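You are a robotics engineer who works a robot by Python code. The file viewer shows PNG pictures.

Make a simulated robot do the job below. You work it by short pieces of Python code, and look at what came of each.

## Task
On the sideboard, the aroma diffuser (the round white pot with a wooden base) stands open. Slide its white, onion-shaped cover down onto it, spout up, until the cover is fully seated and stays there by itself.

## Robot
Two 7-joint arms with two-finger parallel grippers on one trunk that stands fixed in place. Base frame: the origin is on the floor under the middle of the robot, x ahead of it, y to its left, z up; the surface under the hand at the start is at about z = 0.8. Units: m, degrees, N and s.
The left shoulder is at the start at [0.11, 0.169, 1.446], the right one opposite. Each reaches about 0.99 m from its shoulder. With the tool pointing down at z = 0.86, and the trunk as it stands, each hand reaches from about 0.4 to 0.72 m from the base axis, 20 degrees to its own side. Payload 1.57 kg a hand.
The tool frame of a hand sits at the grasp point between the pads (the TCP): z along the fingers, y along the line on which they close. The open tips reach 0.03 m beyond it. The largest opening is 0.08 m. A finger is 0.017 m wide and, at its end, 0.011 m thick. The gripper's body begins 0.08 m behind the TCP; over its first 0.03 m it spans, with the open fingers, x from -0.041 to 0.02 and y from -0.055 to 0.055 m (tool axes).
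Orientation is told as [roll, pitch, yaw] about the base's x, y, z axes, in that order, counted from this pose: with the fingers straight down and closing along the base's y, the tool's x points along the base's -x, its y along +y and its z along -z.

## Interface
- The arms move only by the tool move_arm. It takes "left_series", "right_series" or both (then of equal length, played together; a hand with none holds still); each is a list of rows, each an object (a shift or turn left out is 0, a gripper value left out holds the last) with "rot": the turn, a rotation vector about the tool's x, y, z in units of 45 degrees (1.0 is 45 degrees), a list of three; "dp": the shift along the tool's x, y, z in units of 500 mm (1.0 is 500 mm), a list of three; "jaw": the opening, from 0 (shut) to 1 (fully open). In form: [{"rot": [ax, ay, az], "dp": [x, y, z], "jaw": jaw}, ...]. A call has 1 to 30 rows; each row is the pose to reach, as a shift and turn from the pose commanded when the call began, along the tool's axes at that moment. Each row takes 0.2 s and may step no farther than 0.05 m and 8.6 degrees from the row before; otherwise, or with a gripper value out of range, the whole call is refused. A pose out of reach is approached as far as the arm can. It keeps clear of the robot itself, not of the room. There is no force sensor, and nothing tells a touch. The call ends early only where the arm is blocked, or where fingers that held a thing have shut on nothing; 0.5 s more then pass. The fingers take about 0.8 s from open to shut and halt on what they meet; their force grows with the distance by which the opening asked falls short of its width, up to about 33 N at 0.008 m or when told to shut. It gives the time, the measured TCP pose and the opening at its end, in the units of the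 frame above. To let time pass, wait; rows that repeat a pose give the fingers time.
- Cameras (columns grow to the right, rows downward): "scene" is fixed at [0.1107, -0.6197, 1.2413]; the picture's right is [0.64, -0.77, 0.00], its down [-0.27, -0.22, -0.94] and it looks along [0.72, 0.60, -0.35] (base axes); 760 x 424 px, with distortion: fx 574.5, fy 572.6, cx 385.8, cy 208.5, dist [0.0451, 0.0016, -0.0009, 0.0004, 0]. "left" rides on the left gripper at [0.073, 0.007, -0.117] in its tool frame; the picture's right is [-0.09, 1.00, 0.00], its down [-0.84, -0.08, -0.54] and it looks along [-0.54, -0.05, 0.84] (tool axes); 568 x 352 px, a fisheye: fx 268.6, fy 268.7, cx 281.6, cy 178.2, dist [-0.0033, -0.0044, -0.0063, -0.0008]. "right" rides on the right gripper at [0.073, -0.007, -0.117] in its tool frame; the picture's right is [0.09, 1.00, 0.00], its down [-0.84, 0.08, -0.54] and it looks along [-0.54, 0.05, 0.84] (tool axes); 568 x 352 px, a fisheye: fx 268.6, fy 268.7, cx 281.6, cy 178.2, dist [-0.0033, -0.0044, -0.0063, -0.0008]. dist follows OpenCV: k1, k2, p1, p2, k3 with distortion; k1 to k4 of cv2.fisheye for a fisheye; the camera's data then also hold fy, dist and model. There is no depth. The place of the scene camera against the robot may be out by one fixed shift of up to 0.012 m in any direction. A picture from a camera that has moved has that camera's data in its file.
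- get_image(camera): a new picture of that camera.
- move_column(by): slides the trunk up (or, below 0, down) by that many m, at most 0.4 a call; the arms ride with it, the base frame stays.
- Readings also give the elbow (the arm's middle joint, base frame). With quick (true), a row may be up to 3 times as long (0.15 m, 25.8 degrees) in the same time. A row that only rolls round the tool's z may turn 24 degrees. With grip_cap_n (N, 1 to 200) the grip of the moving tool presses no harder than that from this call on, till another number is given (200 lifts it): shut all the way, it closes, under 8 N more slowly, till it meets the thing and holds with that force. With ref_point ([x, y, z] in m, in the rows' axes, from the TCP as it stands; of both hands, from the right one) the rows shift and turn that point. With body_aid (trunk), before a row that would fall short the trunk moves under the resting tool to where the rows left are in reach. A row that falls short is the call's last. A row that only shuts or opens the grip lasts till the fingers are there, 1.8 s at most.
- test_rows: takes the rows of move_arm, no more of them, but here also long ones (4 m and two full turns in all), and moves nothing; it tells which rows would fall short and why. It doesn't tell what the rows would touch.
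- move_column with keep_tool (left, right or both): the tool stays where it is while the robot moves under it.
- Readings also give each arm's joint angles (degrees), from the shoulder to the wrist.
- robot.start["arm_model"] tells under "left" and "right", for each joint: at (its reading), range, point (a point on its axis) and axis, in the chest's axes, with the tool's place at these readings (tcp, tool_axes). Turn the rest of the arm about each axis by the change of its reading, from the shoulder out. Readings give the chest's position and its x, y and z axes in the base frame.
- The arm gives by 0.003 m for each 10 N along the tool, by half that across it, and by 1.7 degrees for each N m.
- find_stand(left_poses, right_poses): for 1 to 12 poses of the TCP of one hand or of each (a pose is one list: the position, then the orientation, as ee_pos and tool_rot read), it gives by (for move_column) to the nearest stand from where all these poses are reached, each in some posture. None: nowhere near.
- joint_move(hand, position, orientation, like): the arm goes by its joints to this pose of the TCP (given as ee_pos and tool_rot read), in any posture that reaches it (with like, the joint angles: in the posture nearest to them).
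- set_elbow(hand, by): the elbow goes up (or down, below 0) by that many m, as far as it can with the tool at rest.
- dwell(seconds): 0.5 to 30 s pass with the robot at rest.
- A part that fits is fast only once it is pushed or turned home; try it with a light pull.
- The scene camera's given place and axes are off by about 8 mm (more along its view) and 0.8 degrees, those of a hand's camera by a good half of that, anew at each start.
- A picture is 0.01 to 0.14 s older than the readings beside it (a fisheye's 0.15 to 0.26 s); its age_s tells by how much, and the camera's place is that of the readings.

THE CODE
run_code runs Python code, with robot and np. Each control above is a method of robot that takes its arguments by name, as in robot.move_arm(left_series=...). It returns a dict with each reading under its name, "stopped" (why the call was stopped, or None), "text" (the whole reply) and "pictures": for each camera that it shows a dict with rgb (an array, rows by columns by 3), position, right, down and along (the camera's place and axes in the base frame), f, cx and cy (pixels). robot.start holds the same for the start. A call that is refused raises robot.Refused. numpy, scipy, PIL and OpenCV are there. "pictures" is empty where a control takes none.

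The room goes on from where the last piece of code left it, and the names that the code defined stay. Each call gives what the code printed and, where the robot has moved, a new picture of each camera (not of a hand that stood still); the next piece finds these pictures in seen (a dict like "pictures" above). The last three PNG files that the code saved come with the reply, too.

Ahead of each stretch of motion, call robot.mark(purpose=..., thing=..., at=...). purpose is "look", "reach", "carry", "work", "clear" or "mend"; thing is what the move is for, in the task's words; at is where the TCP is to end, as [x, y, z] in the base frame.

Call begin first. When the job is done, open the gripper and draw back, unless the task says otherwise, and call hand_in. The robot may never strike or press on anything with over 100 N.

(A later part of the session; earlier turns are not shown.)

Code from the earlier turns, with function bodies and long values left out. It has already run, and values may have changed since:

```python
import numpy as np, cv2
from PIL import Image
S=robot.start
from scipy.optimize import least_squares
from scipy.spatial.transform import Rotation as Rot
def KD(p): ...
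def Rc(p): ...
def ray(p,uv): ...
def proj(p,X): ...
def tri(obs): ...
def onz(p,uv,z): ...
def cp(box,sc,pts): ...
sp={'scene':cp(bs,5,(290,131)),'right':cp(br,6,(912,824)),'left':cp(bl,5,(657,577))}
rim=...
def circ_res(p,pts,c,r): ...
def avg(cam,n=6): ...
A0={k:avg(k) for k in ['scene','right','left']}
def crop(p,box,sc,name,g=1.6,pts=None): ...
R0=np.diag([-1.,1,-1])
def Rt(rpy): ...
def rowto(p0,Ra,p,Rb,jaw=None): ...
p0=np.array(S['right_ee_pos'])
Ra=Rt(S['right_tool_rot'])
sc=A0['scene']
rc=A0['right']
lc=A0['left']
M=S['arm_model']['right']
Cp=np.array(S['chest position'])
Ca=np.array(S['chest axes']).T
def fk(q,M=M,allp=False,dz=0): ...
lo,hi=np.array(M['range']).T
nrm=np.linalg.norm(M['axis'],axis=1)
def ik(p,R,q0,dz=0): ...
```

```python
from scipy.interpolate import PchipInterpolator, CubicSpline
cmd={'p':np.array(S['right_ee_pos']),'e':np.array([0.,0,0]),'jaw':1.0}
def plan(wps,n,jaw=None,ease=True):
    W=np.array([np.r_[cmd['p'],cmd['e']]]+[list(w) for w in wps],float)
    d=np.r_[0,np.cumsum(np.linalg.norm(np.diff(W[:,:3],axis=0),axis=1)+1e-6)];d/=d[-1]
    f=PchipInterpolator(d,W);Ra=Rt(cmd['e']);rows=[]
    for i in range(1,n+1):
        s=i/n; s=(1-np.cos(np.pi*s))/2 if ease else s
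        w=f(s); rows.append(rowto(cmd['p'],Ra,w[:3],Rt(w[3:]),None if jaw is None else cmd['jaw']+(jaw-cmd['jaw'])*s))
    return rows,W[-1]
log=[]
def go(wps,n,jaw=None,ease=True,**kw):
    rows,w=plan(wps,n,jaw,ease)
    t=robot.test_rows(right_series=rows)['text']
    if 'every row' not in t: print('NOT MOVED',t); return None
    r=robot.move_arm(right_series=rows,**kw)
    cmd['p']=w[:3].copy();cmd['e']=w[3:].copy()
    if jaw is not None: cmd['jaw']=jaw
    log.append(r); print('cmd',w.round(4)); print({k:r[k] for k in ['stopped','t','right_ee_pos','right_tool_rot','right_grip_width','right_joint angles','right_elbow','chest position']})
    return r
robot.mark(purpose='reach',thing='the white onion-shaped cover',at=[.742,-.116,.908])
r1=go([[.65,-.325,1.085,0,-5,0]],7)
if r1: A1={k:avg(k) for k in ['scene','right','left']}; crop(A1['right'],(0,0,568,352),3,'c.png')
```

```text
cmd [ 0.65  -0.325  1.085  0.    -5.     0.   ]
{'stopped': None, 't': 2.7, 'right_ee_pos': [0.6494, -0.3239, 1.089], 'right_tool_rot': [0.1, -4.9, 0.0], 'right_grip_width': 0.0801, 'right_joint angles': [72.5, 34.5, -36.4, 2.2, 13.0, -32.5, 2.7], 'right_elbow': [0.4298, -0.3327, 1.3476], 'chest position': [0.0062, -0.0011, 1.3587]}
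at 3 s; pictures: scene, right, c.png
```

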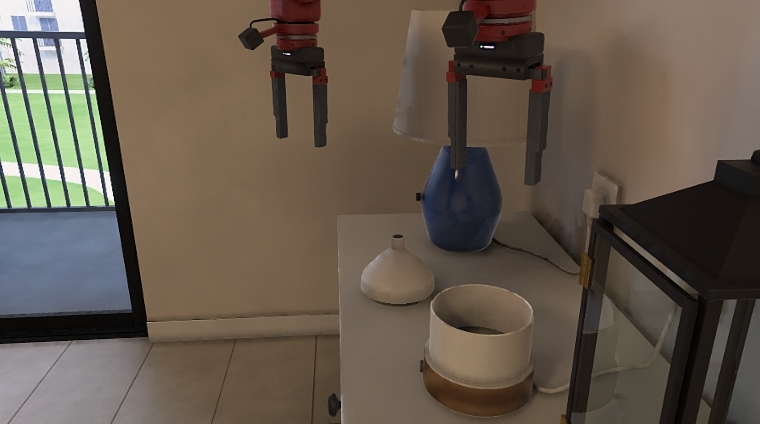

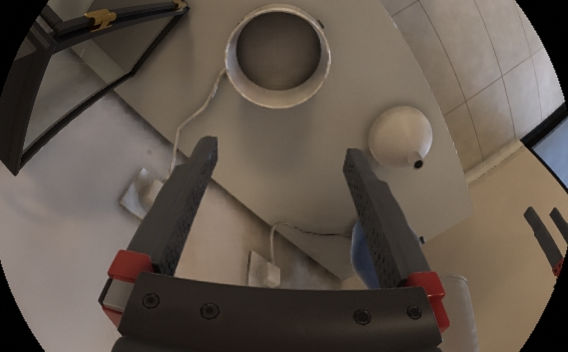

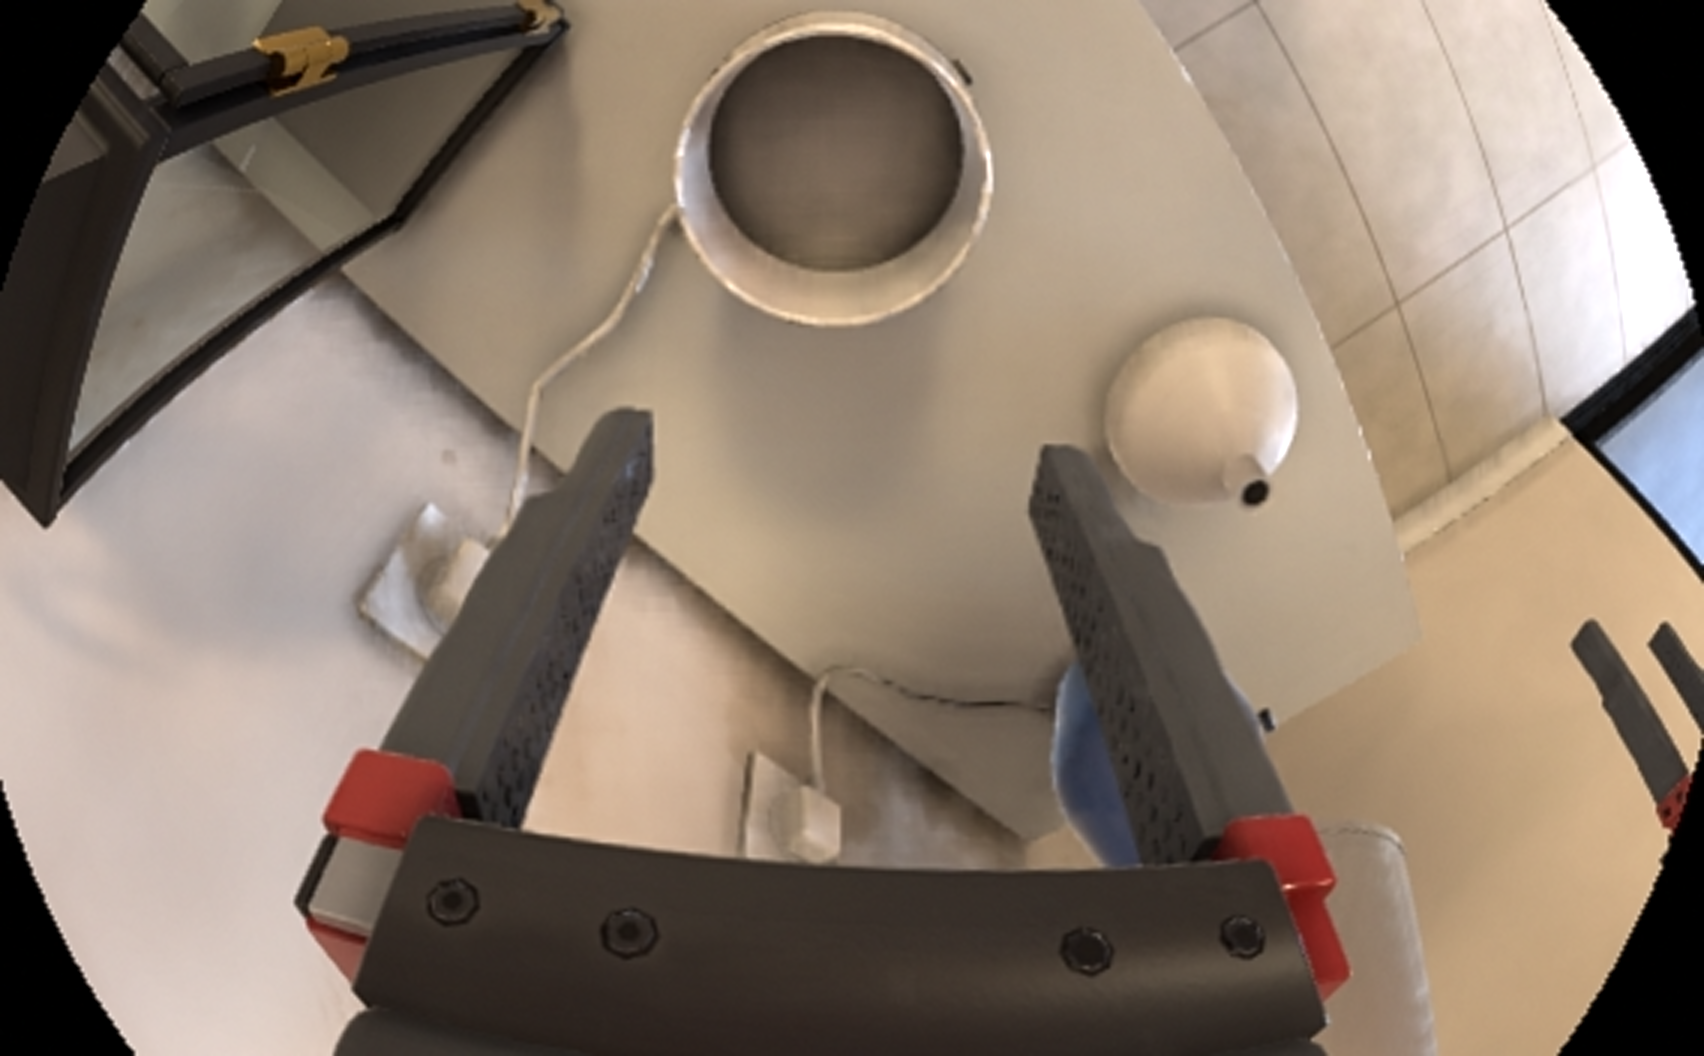

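```python
print(tri([(A0['right'],sp['right']),(A1['right'],(1254/3-.33,491/3-.33)),(A0['left'],sp['left']),(A0['scene'],sp['scene'])]))
cmd['p']=cmd['p']+[-.0004,.0008,.0035]
r2=go([[.70,-.21,1.02,0,-12,0],[.731,-.116,.955,0,-17,0]],11,jaw=.65)
if r2: A2={k:avg(k) for k in ['scene','right','left']}; crop(A2['right'],(0,0,568,352),3,'c.png');crop(A2['scene'],(330,150,480,320),6,'a.png');crop(A2['left'],(0,20,240,260),4,'b.png')
```

```text
(array([ 0.74748738, -0.11552538,  0.89793541]), [array([ 0.7, -1.2]), array([-0.4, -1.2]), array([0.3, 2.6]), array([ 0.4, -0.6])])
cmd [  0.731  -0.116   0.955   0.    -17.      0.   ]
{'stopped': None, 't': 6.2, 'right_ee_pos': [0.7296, -0.1162, 0.9557], 'right_tool_rot': [0.2, -17.1, -0.1], 'right_grip_width': 0.0508, 'right_joint angles': [42.5, 24.1, -31.8, 2.7, -21.4, -25.5, 20.0], 'right_elbow': [0.47, -0.1781, 1.2195], 'chest position': [0.0045, -0.0002, 1.361]}
at 6 s; pictures: scene, right, c.png, a.png, b.png
```

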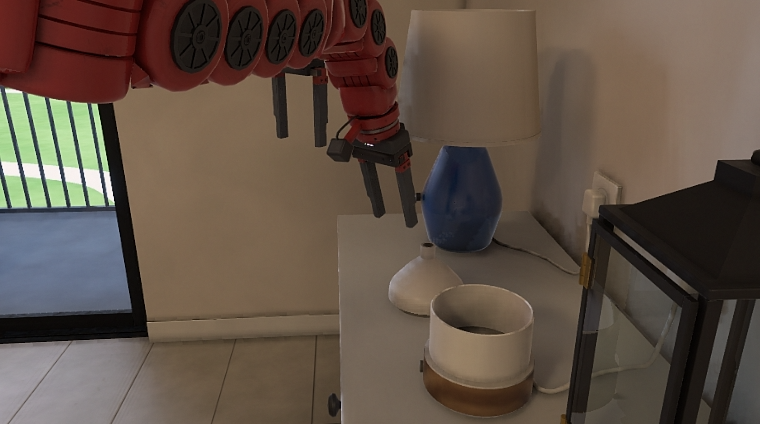

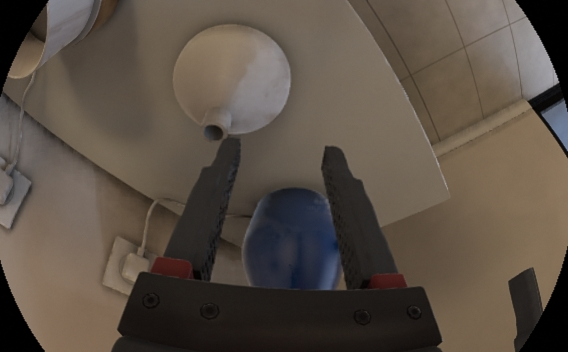

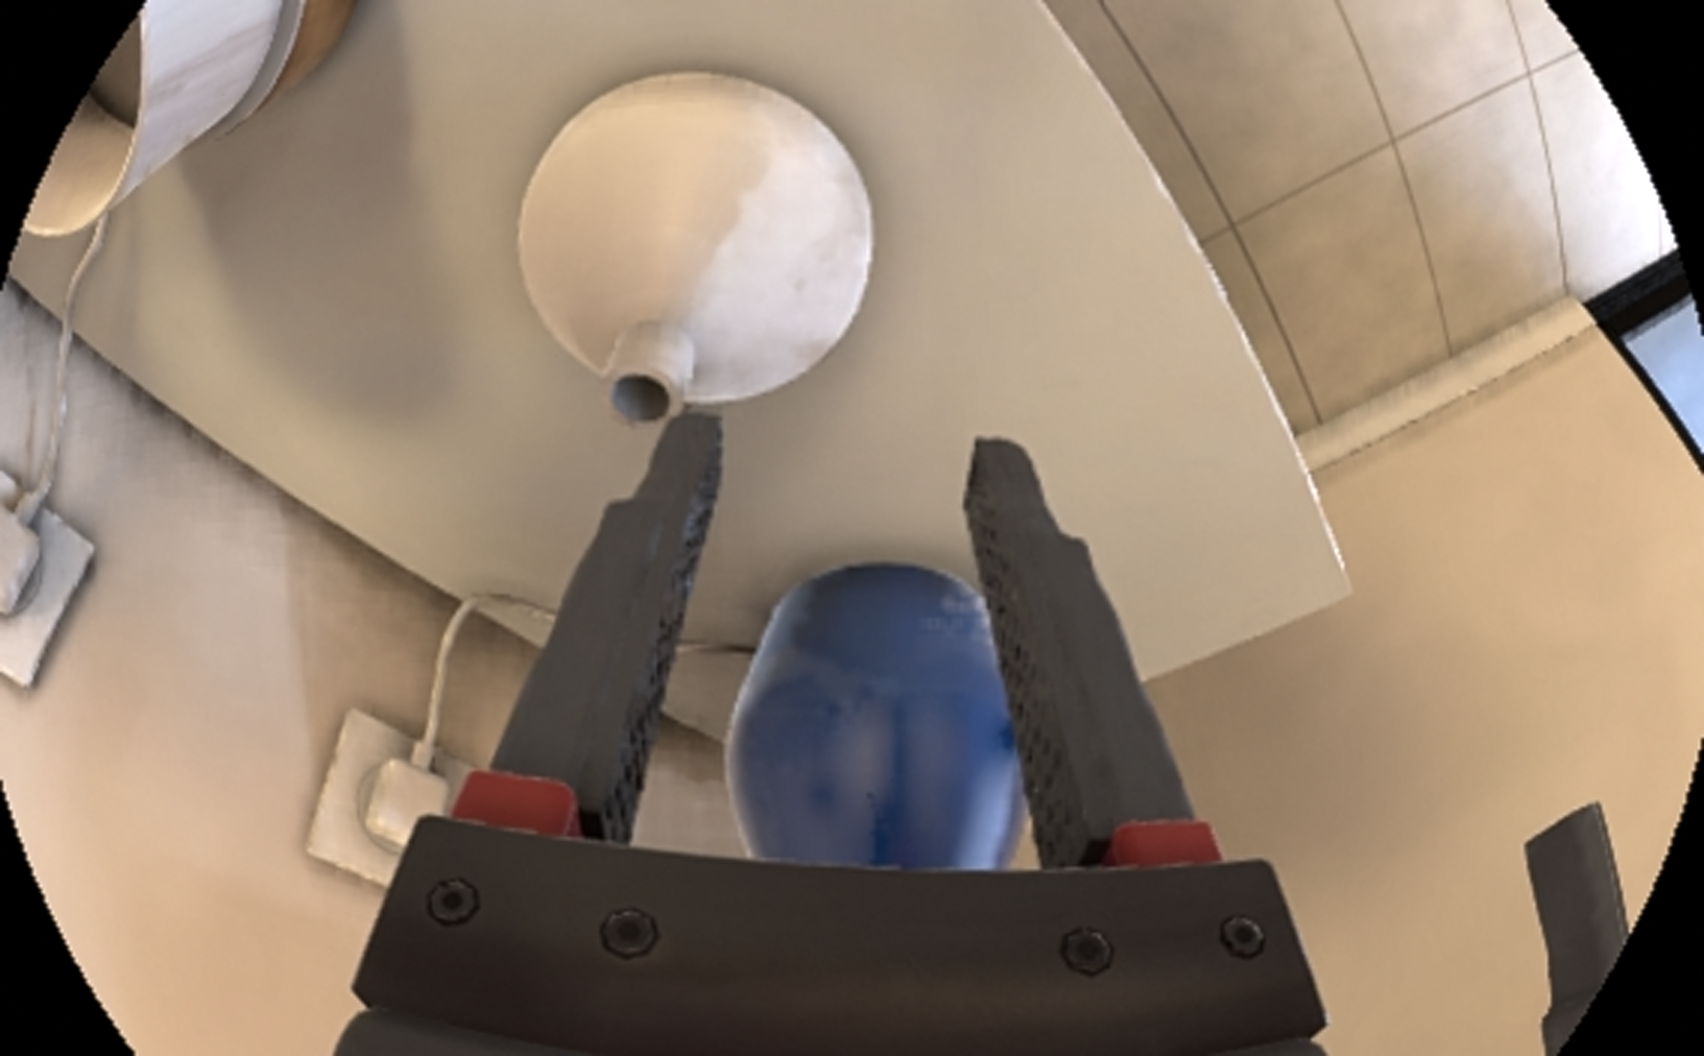

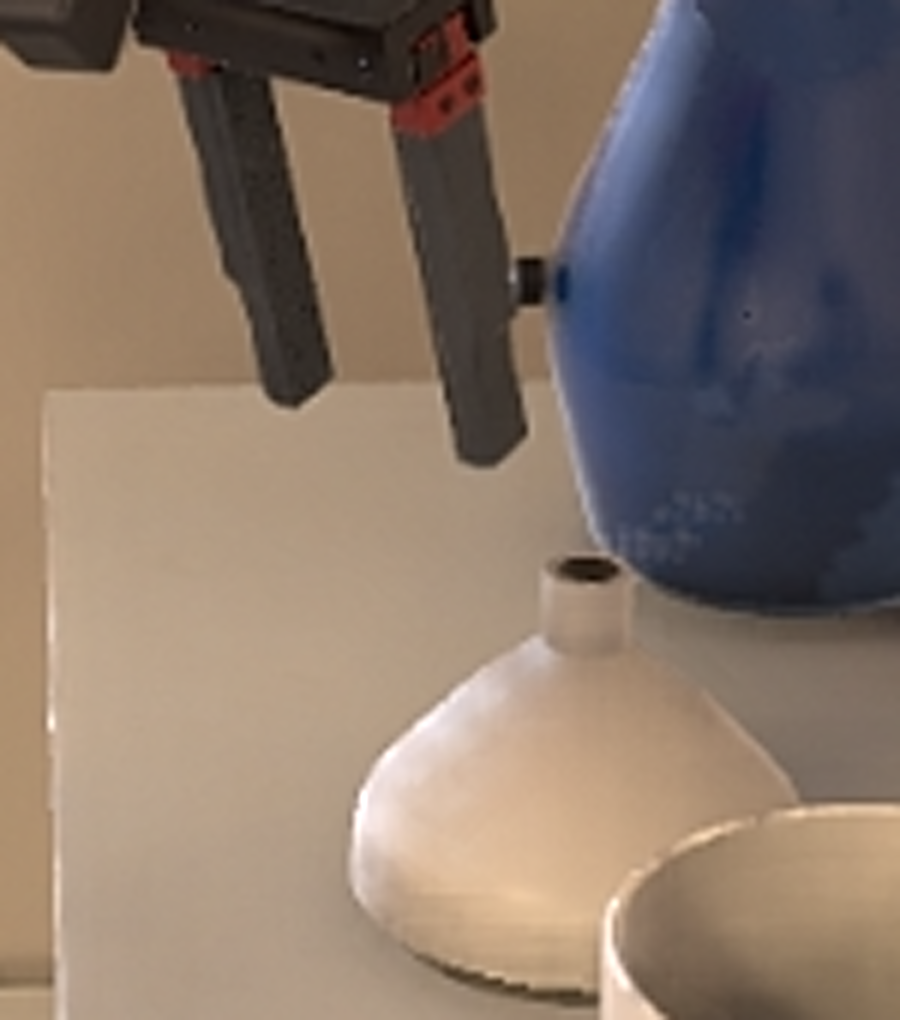

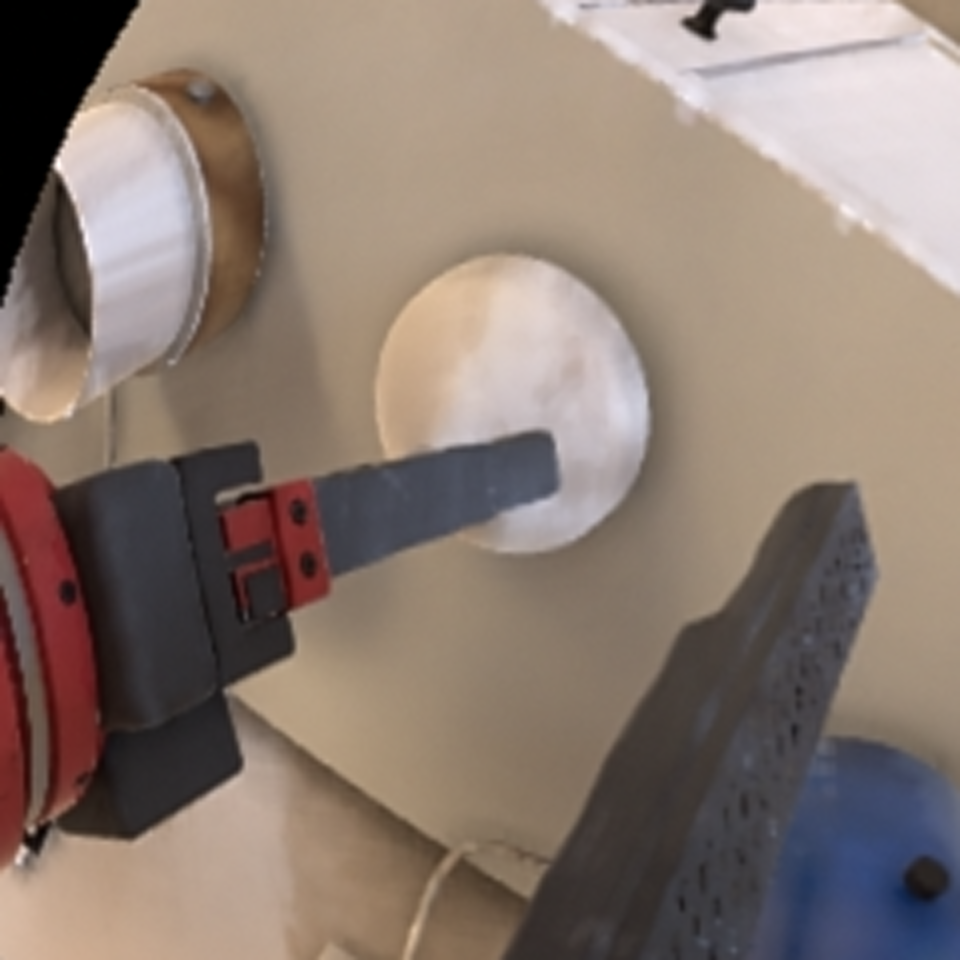

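```python
from scipy import ndimage as ndi
def gray(p): return p['fl'].mean(2) if 'fl' in p else p['rgb'].mean(2)
def blob(p,uv,r):
    g=gray(p);u,v=int(round(uv[0])),int(round(uv[1]))
    a=cv2.resize(g[v-r:v+r+1,u-r:u+r+1].astype(np.float32),None,fx=8,fy=8,interpolation=cv2.INTER_CUBIC)
    c=a.shape[0]//2
    th=(a[c-8:c+8,c-8:c+8].mean()+np.percentile(a,60))/2
    l,n=ndi.label(a<th);m=l==l[c,c];y,x=ndi.center_of_mass(m)
    return np.array([(x+.5)/8-.5+u-r,(y+.5)/8-.5+v-r])
s2s=cp((330,150),6,(588,569));s2r=blob(A2['right'],(213.3,132),14)
print(s2s,s2r,tri([(A2['scene'],s2s),(A2['right'],s2r)]))
print(onz(A2['right'],[s2r],.897),onz(A2['scene'],[s2s],.897))
B={k:avg(k,3) for k in ['scene','right']}
print('change since',np.abs(gray(B['scene'])-gray(A2['scene']))[235:320,380:470].max(),'pot vs start',np.abs(gray(B['scene'])-gray(A0['scene']))[325:420,415:540].mean())
crop(A2['right'],(165,15,365,185),6,'a.png')
crop(A1['right'],(215,0,345,120),8,'b.png')
T=np.array(r2['right_ee_pos']);Rr=Rt(r2['right_tool_rot']);w=r2['right_grip_width']/2
tips=np.array([T+Rr@[sx*.0085,sy*(w+d),.03] for sx in(-1,1) for sy in (-1,1) for d in (0,.011)])
crop(A2['right'],(190,100,370,210),6,'c.png',pts=proj(A2['right'],tips),g=2)
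```

```text
[427.58333333 244.41666667] [214.18130299 131.97362214] (array([ 0.75470841, -0.16626445,  0.89443095]), [array([ 0.1, -0.1]), array([ 0.1, -0.2])])
[[ 0.75270021 -0.16564175  0.897     ]] [[ 0.74959916 -0.16970875  0.897     ]]
change since 1.8888888888888857 pot vs start 0.7032608187134506
at 6 s; pictures: a.png, b.png, c.png
```

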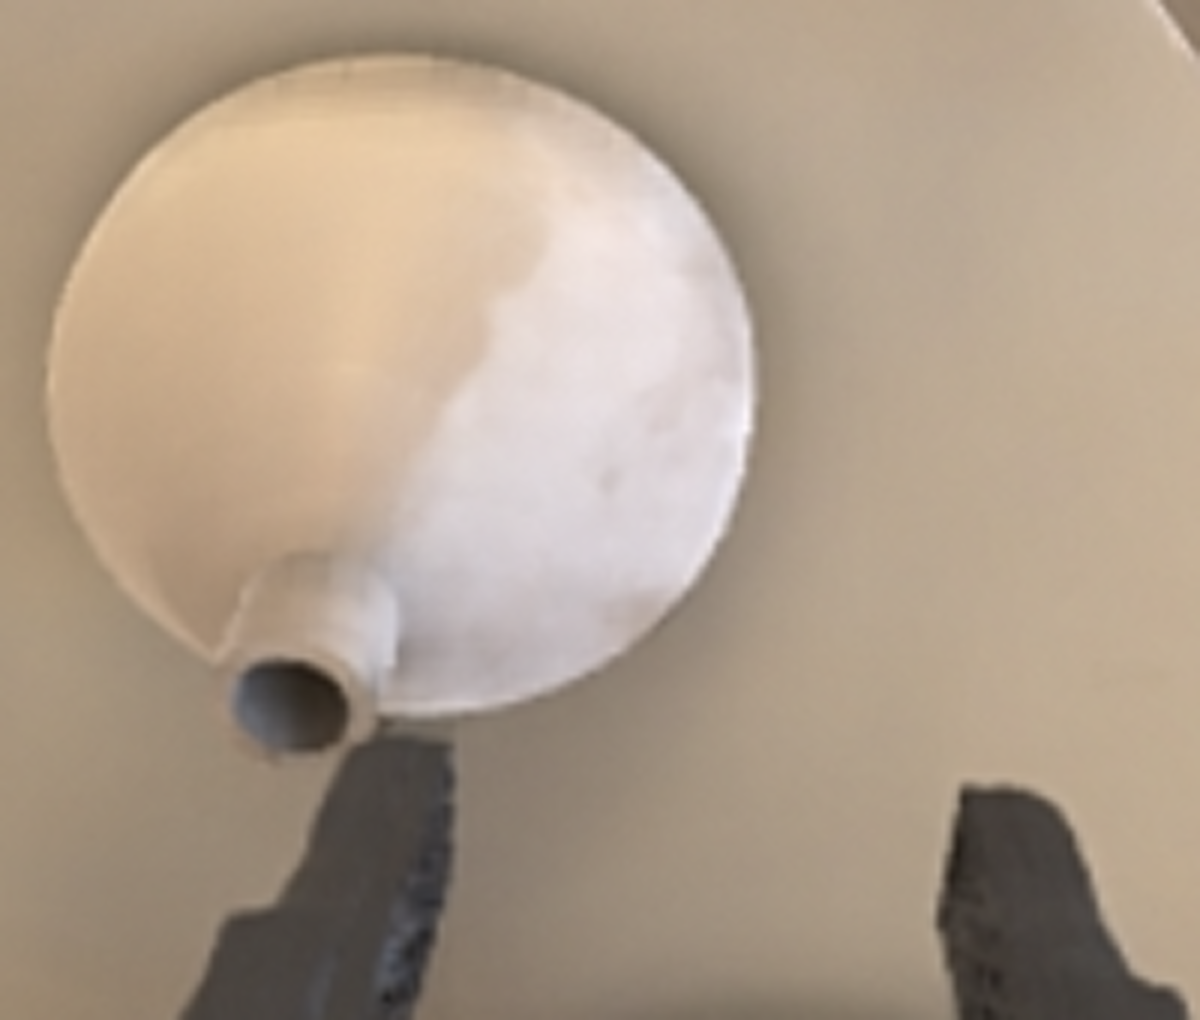

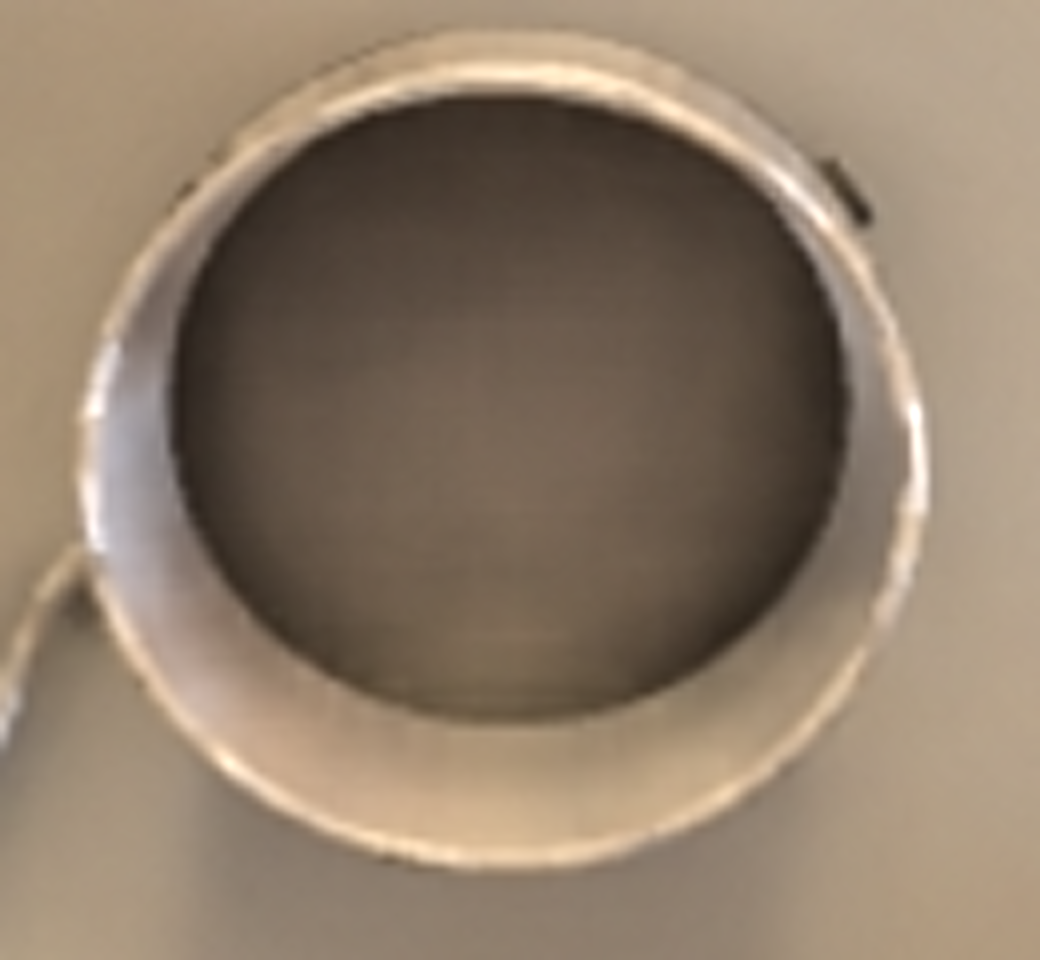

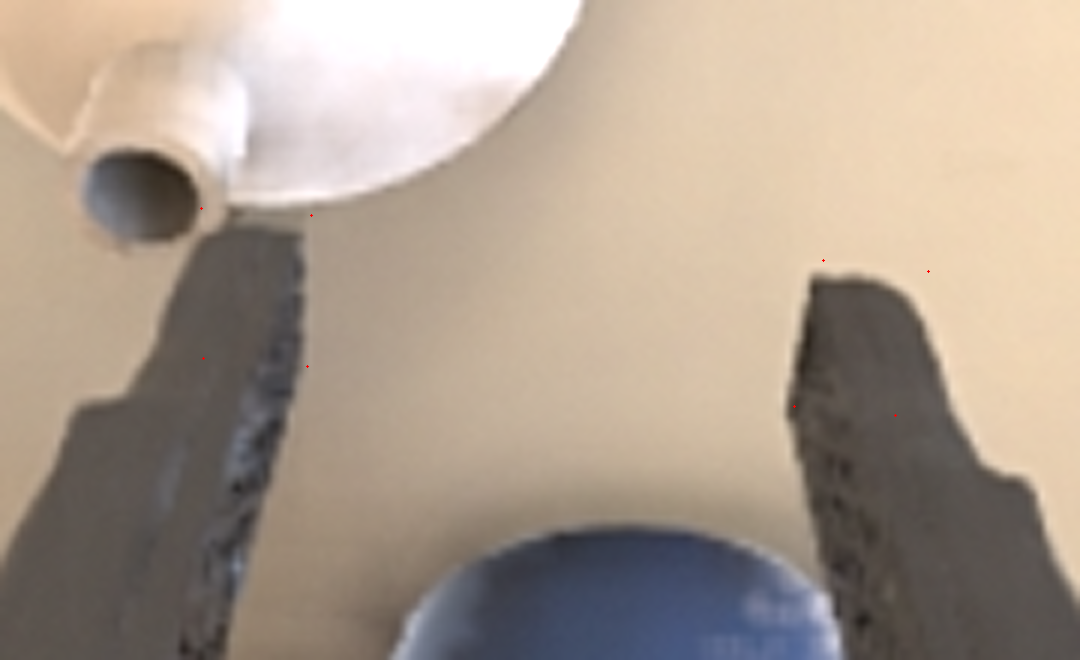

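```python
def tipbox(r,h):
    T=np.array(r[h+'_ee_pos']);Rr=Rt(r[h+'_tool_rot']);w=r[h+'_grip_width']/2
    return np.array([T+Rr@[sx*.0085,sy*(w+d),.03] for sy in (-1,1) for sx in(-1,1) for d in (0,.011)])
def mosaic(items,name,cols=2):
    ims=[]
    for p,box,s,pts in items:
        crop(p,box,s,'/tmp/t.png',g=2,pts=pts);ims.append(Image.open('/tmp/t.png').copy())
    w=max(i.width for i in ims);h=max(i.height for i in ims)
    o=Image.new('RGB',(w*cols,h*((len(ims)+cols-1)//cols)))
    for k,i in enumerate(ims): o.paste(i,((k%cols)*w,(k//cols)*h))
    o.save(name)
mosaic([(A0['scene'],(485,80,625,130),8,proj(sc,tipbox(S,'right'))),(A1['scene'],(430,145,570,195),8,proj(sc,tipbox(r1,'right'))),(A2['scene'],(325,185,465,235),8,proj(sc,tipbox(r2,'right')))],'a.png',1)
mosaic([(A0['scene'],(260,110,340,160),8,proj(sc,tipbox(S,'left'))),(A2['left'],(90,110,170,160),8,proj(A2['left'],tipbox(r2,'right'))),(A0['right'],(485,195,565,245),8,proj(A0['right'],tipbox(S,'left'))),(A2['right'],(485,250,565,300),8,proj(A2['right'],tipbox(r2,'left')))],'b.png')
```

```text
at 6 s; pictures: a.png, t.png, b.png
```

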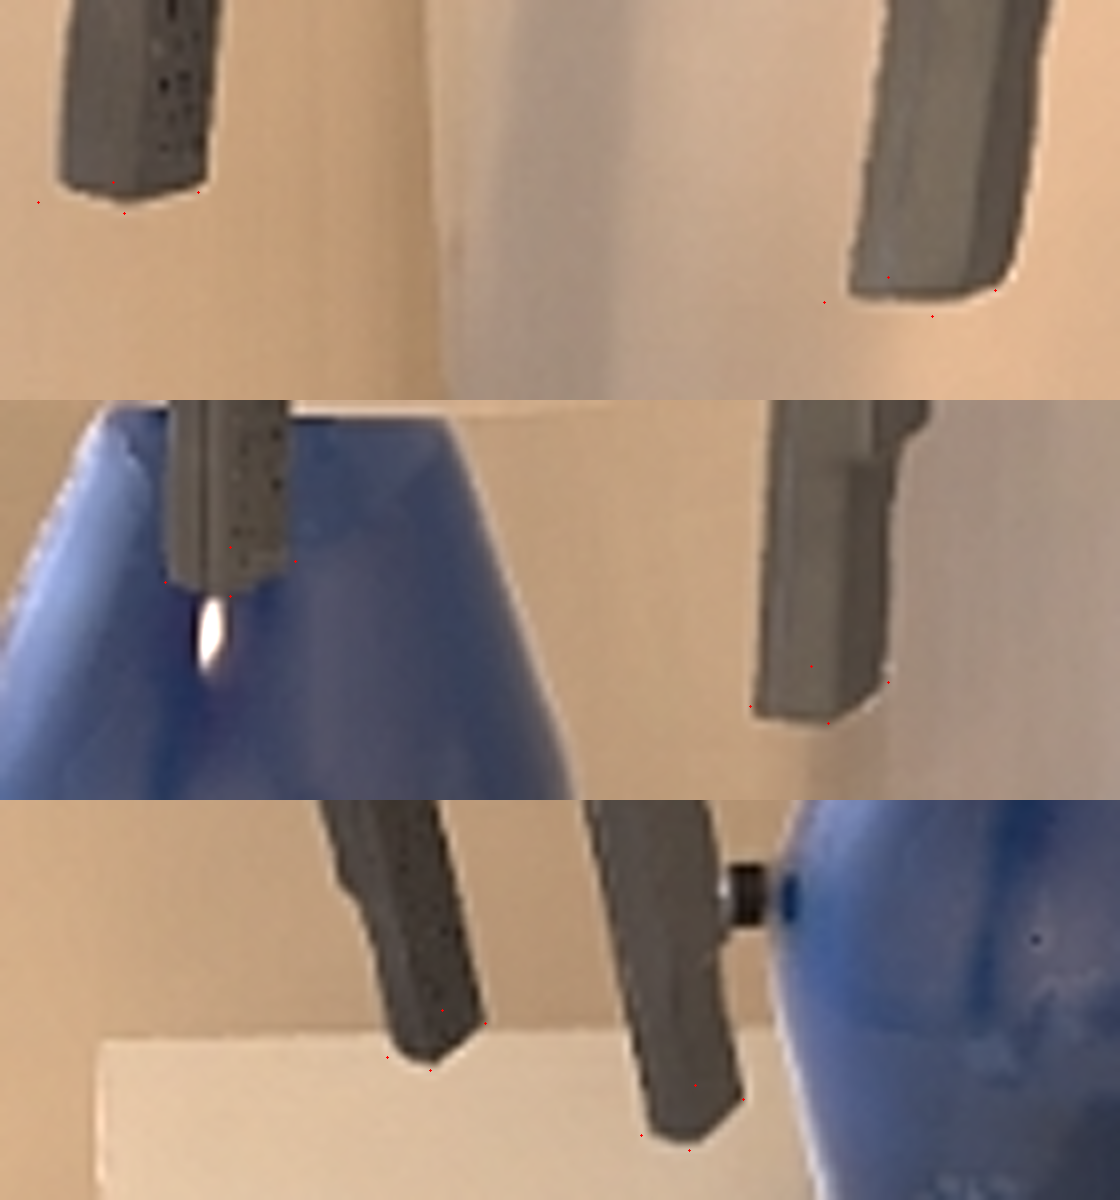

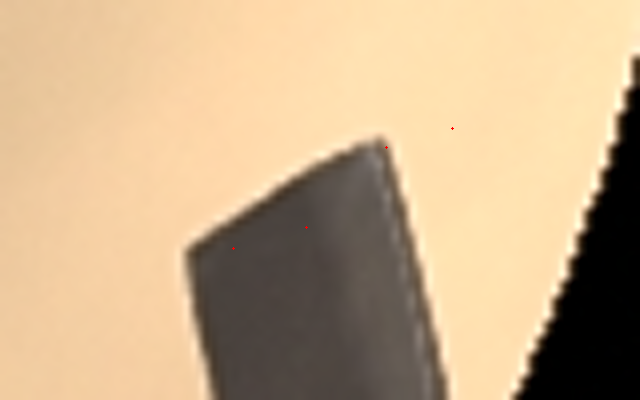

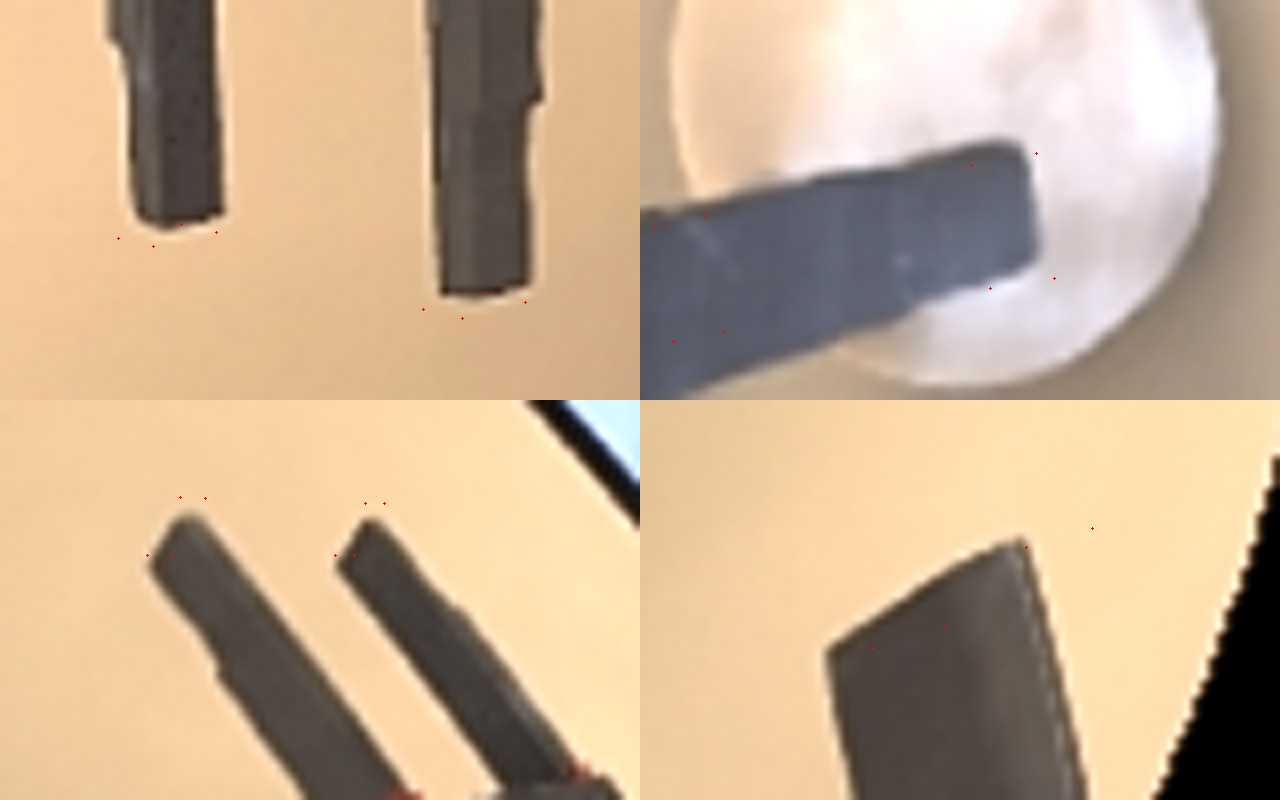

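```python
def adj(p,d,e=None):
    q=dict(p);R=Rc(p);pos=p['position']+d[:3]@R;R=Rot.from_rotvec(d[3:]).as_matrix()@R
    if e is not None: pos=pos+e[:3];R=Rot.from_rotvec(e[3:]).as_matrix()@R
    q['position']=pos;q['right'],q['down'],q['along']=R;return q
def circ(c,r,n=240,Rm=np.eye(3)):
    a=np.linspace(0,2*np.pi,n+1);return np.array(c)+np.c_[r*np.cos(a),r*np.sin(a),0*a]@Rm.T
def pdist(poly,pts):
    a=poly[:-1];d=poly[1:]-a;v=pts[:,None]-a[None];t=np.clip((v*d).sum(2)/(d*d).sum(1),0,1)
    e=v-t[...,None]*d;n=np.linalg.norm(e,axis=2);i=n.argmin(1);k=np.arange(len(pts))
    return n[k,i]*np.sign(d[i,0]*e[k,i,1]-d[i,1]*e[k,i,0])
def cres(p,pts,c,r): return pdist(proj(p,circ(c,r)),np.array(pts))
rimS=cp((410,275),7,[(151,210),(175,157),(230,113),(330,78),(450,66),(570,77),(700,116),(810,183),(857,265),(835,343),(760,395),(660,420),(560,424),(450,413),(330,377),(230,325),(172,265)])
rimR0=cp((275,50),10,[(160,560),(172,680),(230,805),(350,895),(550,930),(700,880),(800,790),(880,630),(868,465),(820,375),(700,275),(540,238),(400,262),(290,325),(200,440)])
rimR1=cp((215,0),8,[(92,490),(100,380),(150,260),(230,170),(350,103),(500,80),(650,105),(790,190),(875,305),(918,440),(895,590),(820,715),(700,815),(520,860),(370,838),(230,765),(140,650)])
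rimR2=cp((0,0),3,[(141,20),(139,90),(130,160),(105,210),(75,230),(45,235)])
baseS=cp((410,275),7,[(100,765),(150,835),(250,915),(400,978),(550,996),(680,978),(780,925),(835,865)])
woodS=cp((410,275),7,[(108,590),(160,662),(260,735),(400,785),(540,799),(680,786),(780,742),(850,680)])
covS=cp((350,225),11,[(135,735),(180,778),(240,812),(320,842),(420,862),(530,868),(640,860),(740,842),(830,802),(895,748)])
covR2=cp((165,15),6,[(70,260),(110,188),(170,128),(250,80),(330,58),(400,53),(480,63),(560,92),(640,148),(700,215),(735,285)])
spS=blob(sc,(398,236),6);spR0=blob(A0['right'],sp['right'],6);spR1=blob(A1['right'],(417.7,163.4),8);spL=blob(lc,sp['left'],8)
s2r=cp((165,15),6,(290,705))
print(spS,spR0,spR1,spL,s2r)
fr={'r0':A0['right'],'r1':A1['right'],'r2':A2['right']}
tipobs=[(S,'right',(1.8,-1.2),1.0),(r1,'right',(.2,.3),.8),(r2,'right',(0,-.4),.6),(S,'left',(1.3,-2.2),1.5)]
def unpack(x):
    C={'s':adj(sc,x[0:6]),'l':adj(lc,x[12:18])}
    for i,k in enumerate(fr): C[k]=adj(fr[k],x[6:12],x[18+6*i:24+6*i])
    return C,x[36:]
def res(x):
    C,y=unpack(x);o=[]
    pot,rr,s1,s2=y[0:3],y[3],y[4:7],np.r_[y[7:9],y[6]]
    knob,cor,lan,btn=y[9:12],y[12:15],y[15:18],y[18:21];rb,zw,zc,rcv=y[21:25]
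    o+=[x[0:3]/.006,x[3:6]/.009,x[6:9]/.003,x[9:12]/.005,x[12:15]/.003,x[15:18]/.006]
    for i in range(3): o+=[x[18+6*i:21+6*i]/.0006,x[21+6*i:24+6*i]/.002]
    for k,pts in [('s',rimS),('r0',rimR0),('r1',rimR1),('r2',rimR2),('l',rim['left'])]: o.append(cres(C[k],pts,pot,rr)/(.5 if k in('s','r0','r1') else 1.2))
    o.append(cres(C['s'],baseS,[*pot[:2],cor[2]],rb)/.7);o.append(cres(C['s'],woodS,[*pot[:2],zw],rb)/.7)
    o.append(cres(C['s'],covS,[*s1[:2],zc],rcv)/.5);o.append(cres(C['r2'],covR2,[*s2[:2],zc],rcv)/.5)
    for X,ob,sg in [(s1,{'s':spS,'r0':spR0,'r1':spR1,'l':spL},.3),(s2,{'s':s2s,'r2':s2r},.3),
        (knob,{'s':(418,196.4),'r0':(426,243.3),'r1':(422,239.3),'l':(231.7,239.3)},.7),
        (cor,{'s':(337.0,215.0),'r0':(467.5,221),'r1':(474,212.5),'r2':(450.5,197.3),'l':(366.5,192)},1.),
        (lan,{'s':(599.5,206),'r0':(214,97),'r1':(53,53)},2.),
        (btn,{'s':(421.5,365.7),'r0':(351.5,77.7),'r1':(320,23.7),'l':(50.3,42.5)},1.)]:
        for k,uv in ob.items(): o.append((proj(C[k],X)[0]-uv)/sg)
    for r,h,d,sg in tipobs:
        tb=tipbox(r,h);o.append(((proj(C['s'],tb)-proj(sc,tb)).mean(0)-d)/sg)
    tb=tipbox(r2,'right');o.append(((proj(adj(fr['r2'],x[6:12]),tb)-proj(fr['r2'],tb)).mean(0)-(-1.3,2.0))/[.4,.8])
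    return np.concatenate(o)
x0=np.r_[np.zeros(36),.627,-.335,.908,.056,.747,-.116,.897,.753,-.166,.9245,-.0216,.894,.933,.199,.798,.576,-.466,1.075,.59,-.28,.82,.063,.84,.81,.057]
ba=least_squares(res,x0,x_scale=.001,loss='soft_l1');C,y=unpack(ba.x)
sd=np.sqrt(np.diag(np.linalg.inv(ba.jac.T@ba.jac)))
np.set_printoptions(precision=4,suppress=True,linewidth=150)
print(ba.x[:36].reshape(-1,6));print('pot',y[:4],sd[36:40]);print('s1',y[4:7],'s2',y[7:9],sd[40:45]);print('table',y[14],'rb,zw,zc,rcv',y[21:25],sd[57:61]);print(np.std(ba.fun),np.abs(ba.fun).max())
s2=np.r_[y[7:9],y[6]]
for h in [.0]:
    pts=np.vstack([circ(s2,.0105,30),circ(s2-[0,0,.018],.011,30),circ([*s2[:2],y[23]],y[24],60),circ([*s2[:2],y[14]],.053,60)])
    crop(A2['right'],(165,15,305,155),8,'a.png',pts=proj(C['r2'],pts))
    crop(A0['scene'],(350,225,445,315),11,'b.png',pts=proj(C['s'],pts-s2+y[4:7]))
```

```text
[397.60002132 235.89969443] [421.49365189 182.16003001] [417.96738287 163.95909187] [131.43257527 136.03629484] [212.91666667 132.08333333]
[[-0.0009  0.0021  0.0022 -0.0016 -0.001   0.0063]
 [ 0.001  -0.0004 -0.0027 -0.0025  0.0016  0.0002]
 [-0.0007  0.0006  0.0116  0.0036  0.0008 -0.0031]
 [-0.0001 -0.0002  0.0001 -0.0006 -0.      0.0008]
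 [ 0.0004 -0.0004 -0.0006  0.0003  0.0035  0.0014]
 [-0.0002  0.0004  0.0006  0.0002 -0.0012 -0.0045]]
pot [ 0.6286 -0.3326  0.9048  0.057 ] [0.0012 0.0008 0.0011 0.0002]
s1 [ 0.7506 -0.1121  0.8941] s2 [ 0.7539 -0.167 ] [0.0014 0.0011 0.0011 0.0013 0.0008]
table 0.8052897421558127 rb,zw,zc,rcv [0.0636 0.8418 0.809  0.0578] [0.0007 0.0015 0.0015 0.0006]
0.7149678173641885 3.8591196193430664
at 6 s; pictures: a.png, b.png
```

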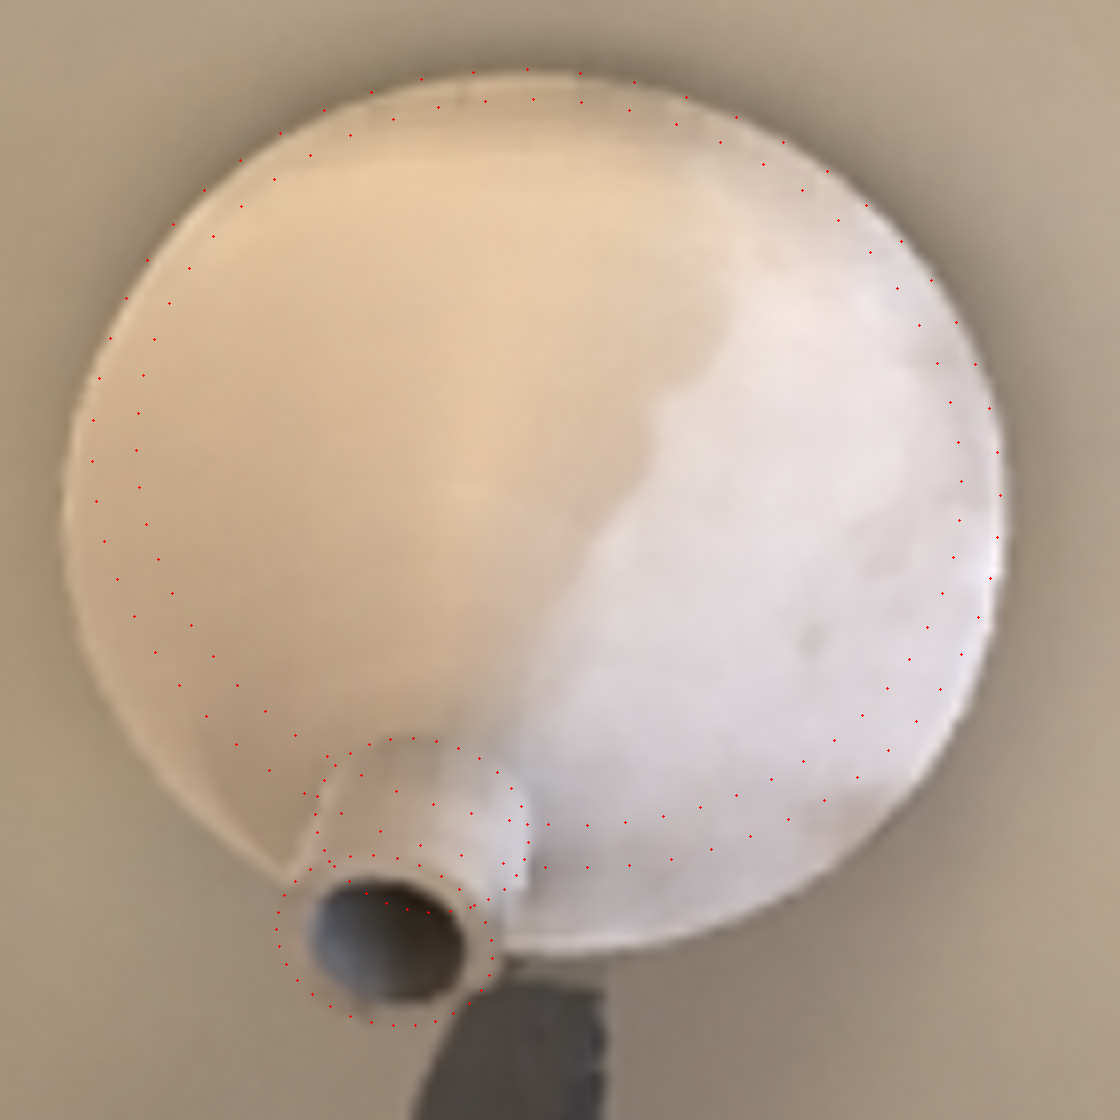

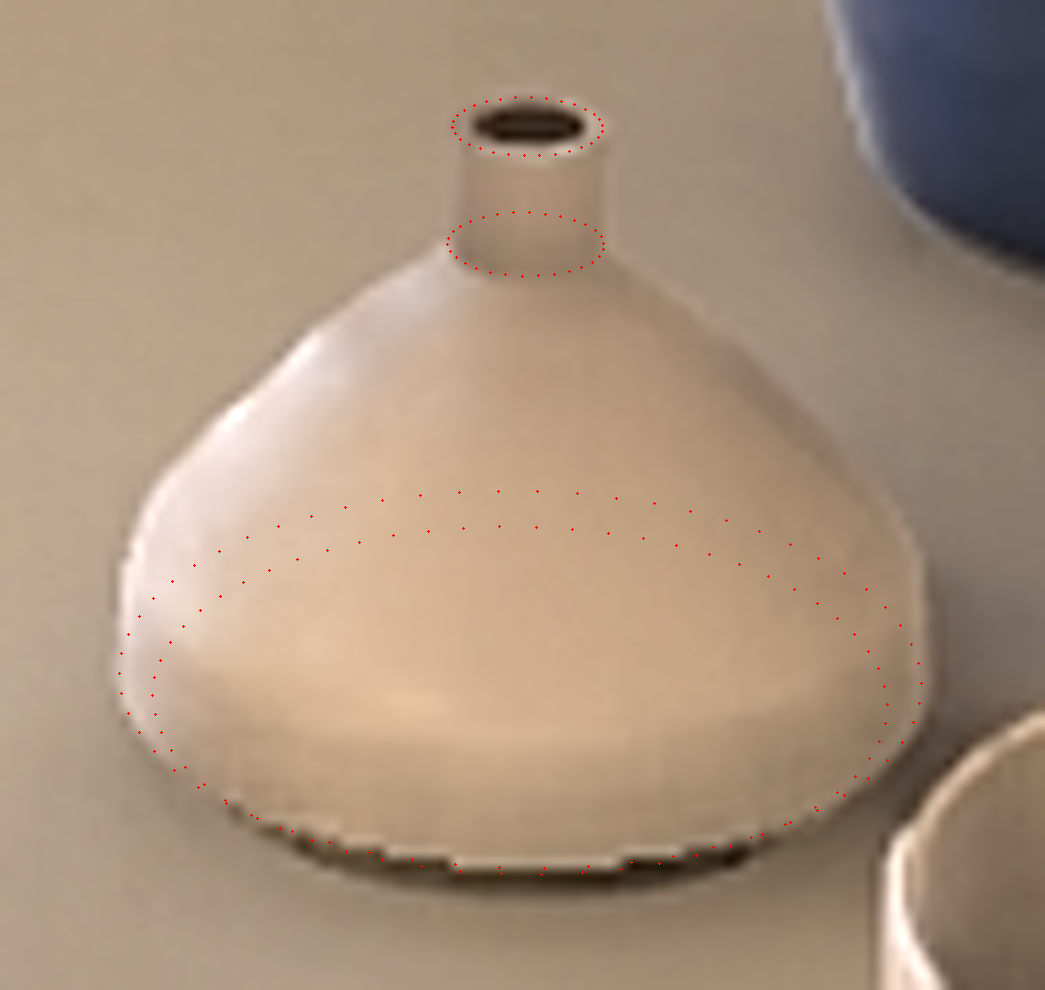

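```python
robot.mark(purpose='reach',thing='the white onion-shaped cover',at=[.748,-.167,.908])
r3=go([[.739,-.162,.942,0,-17,0],[.7483,-.167,.9073,0,-17,0]],8,jaw=.55)
if r3:
    A3={k:avg(k) for k in ['scene','right','left']};c3=adj(A3['right'],ba.x[6:12])
    crop(A3['right'],(190,40,380,220),6,'c.png',pts=proj(c3,pts));crop(A3['scene'],(380,200,480,320),9,'a.png',pts=proj(C['s'],np.vstack([pts,tipbox(r3,'right')])),g=2);crop(A3['left'],(40,70,180,180),7,'b.png')
```

```text
cmd [  0.7483  -0.167    0.9073   0.     -17.       0.    ]
{'stopped': None, 't': 8.3, 'right_ee_pos': [0.748, -0.1689, 0.9055], 'right_tool_rot': [0.2, -17.0, -0.1], 'right_grip_width': 0.0457, 'right_joint angles': [35.6, 24.2, -23.4, 1.4, -16.0, -22.3, 12.2], 'right_elbow': [0.4867, -0.2063, 1.1997], 'chest position': [0.0046, -0.0003, 1.361]}
at 8 s; pictures: scene, right, c.png, a.png, b.png
```

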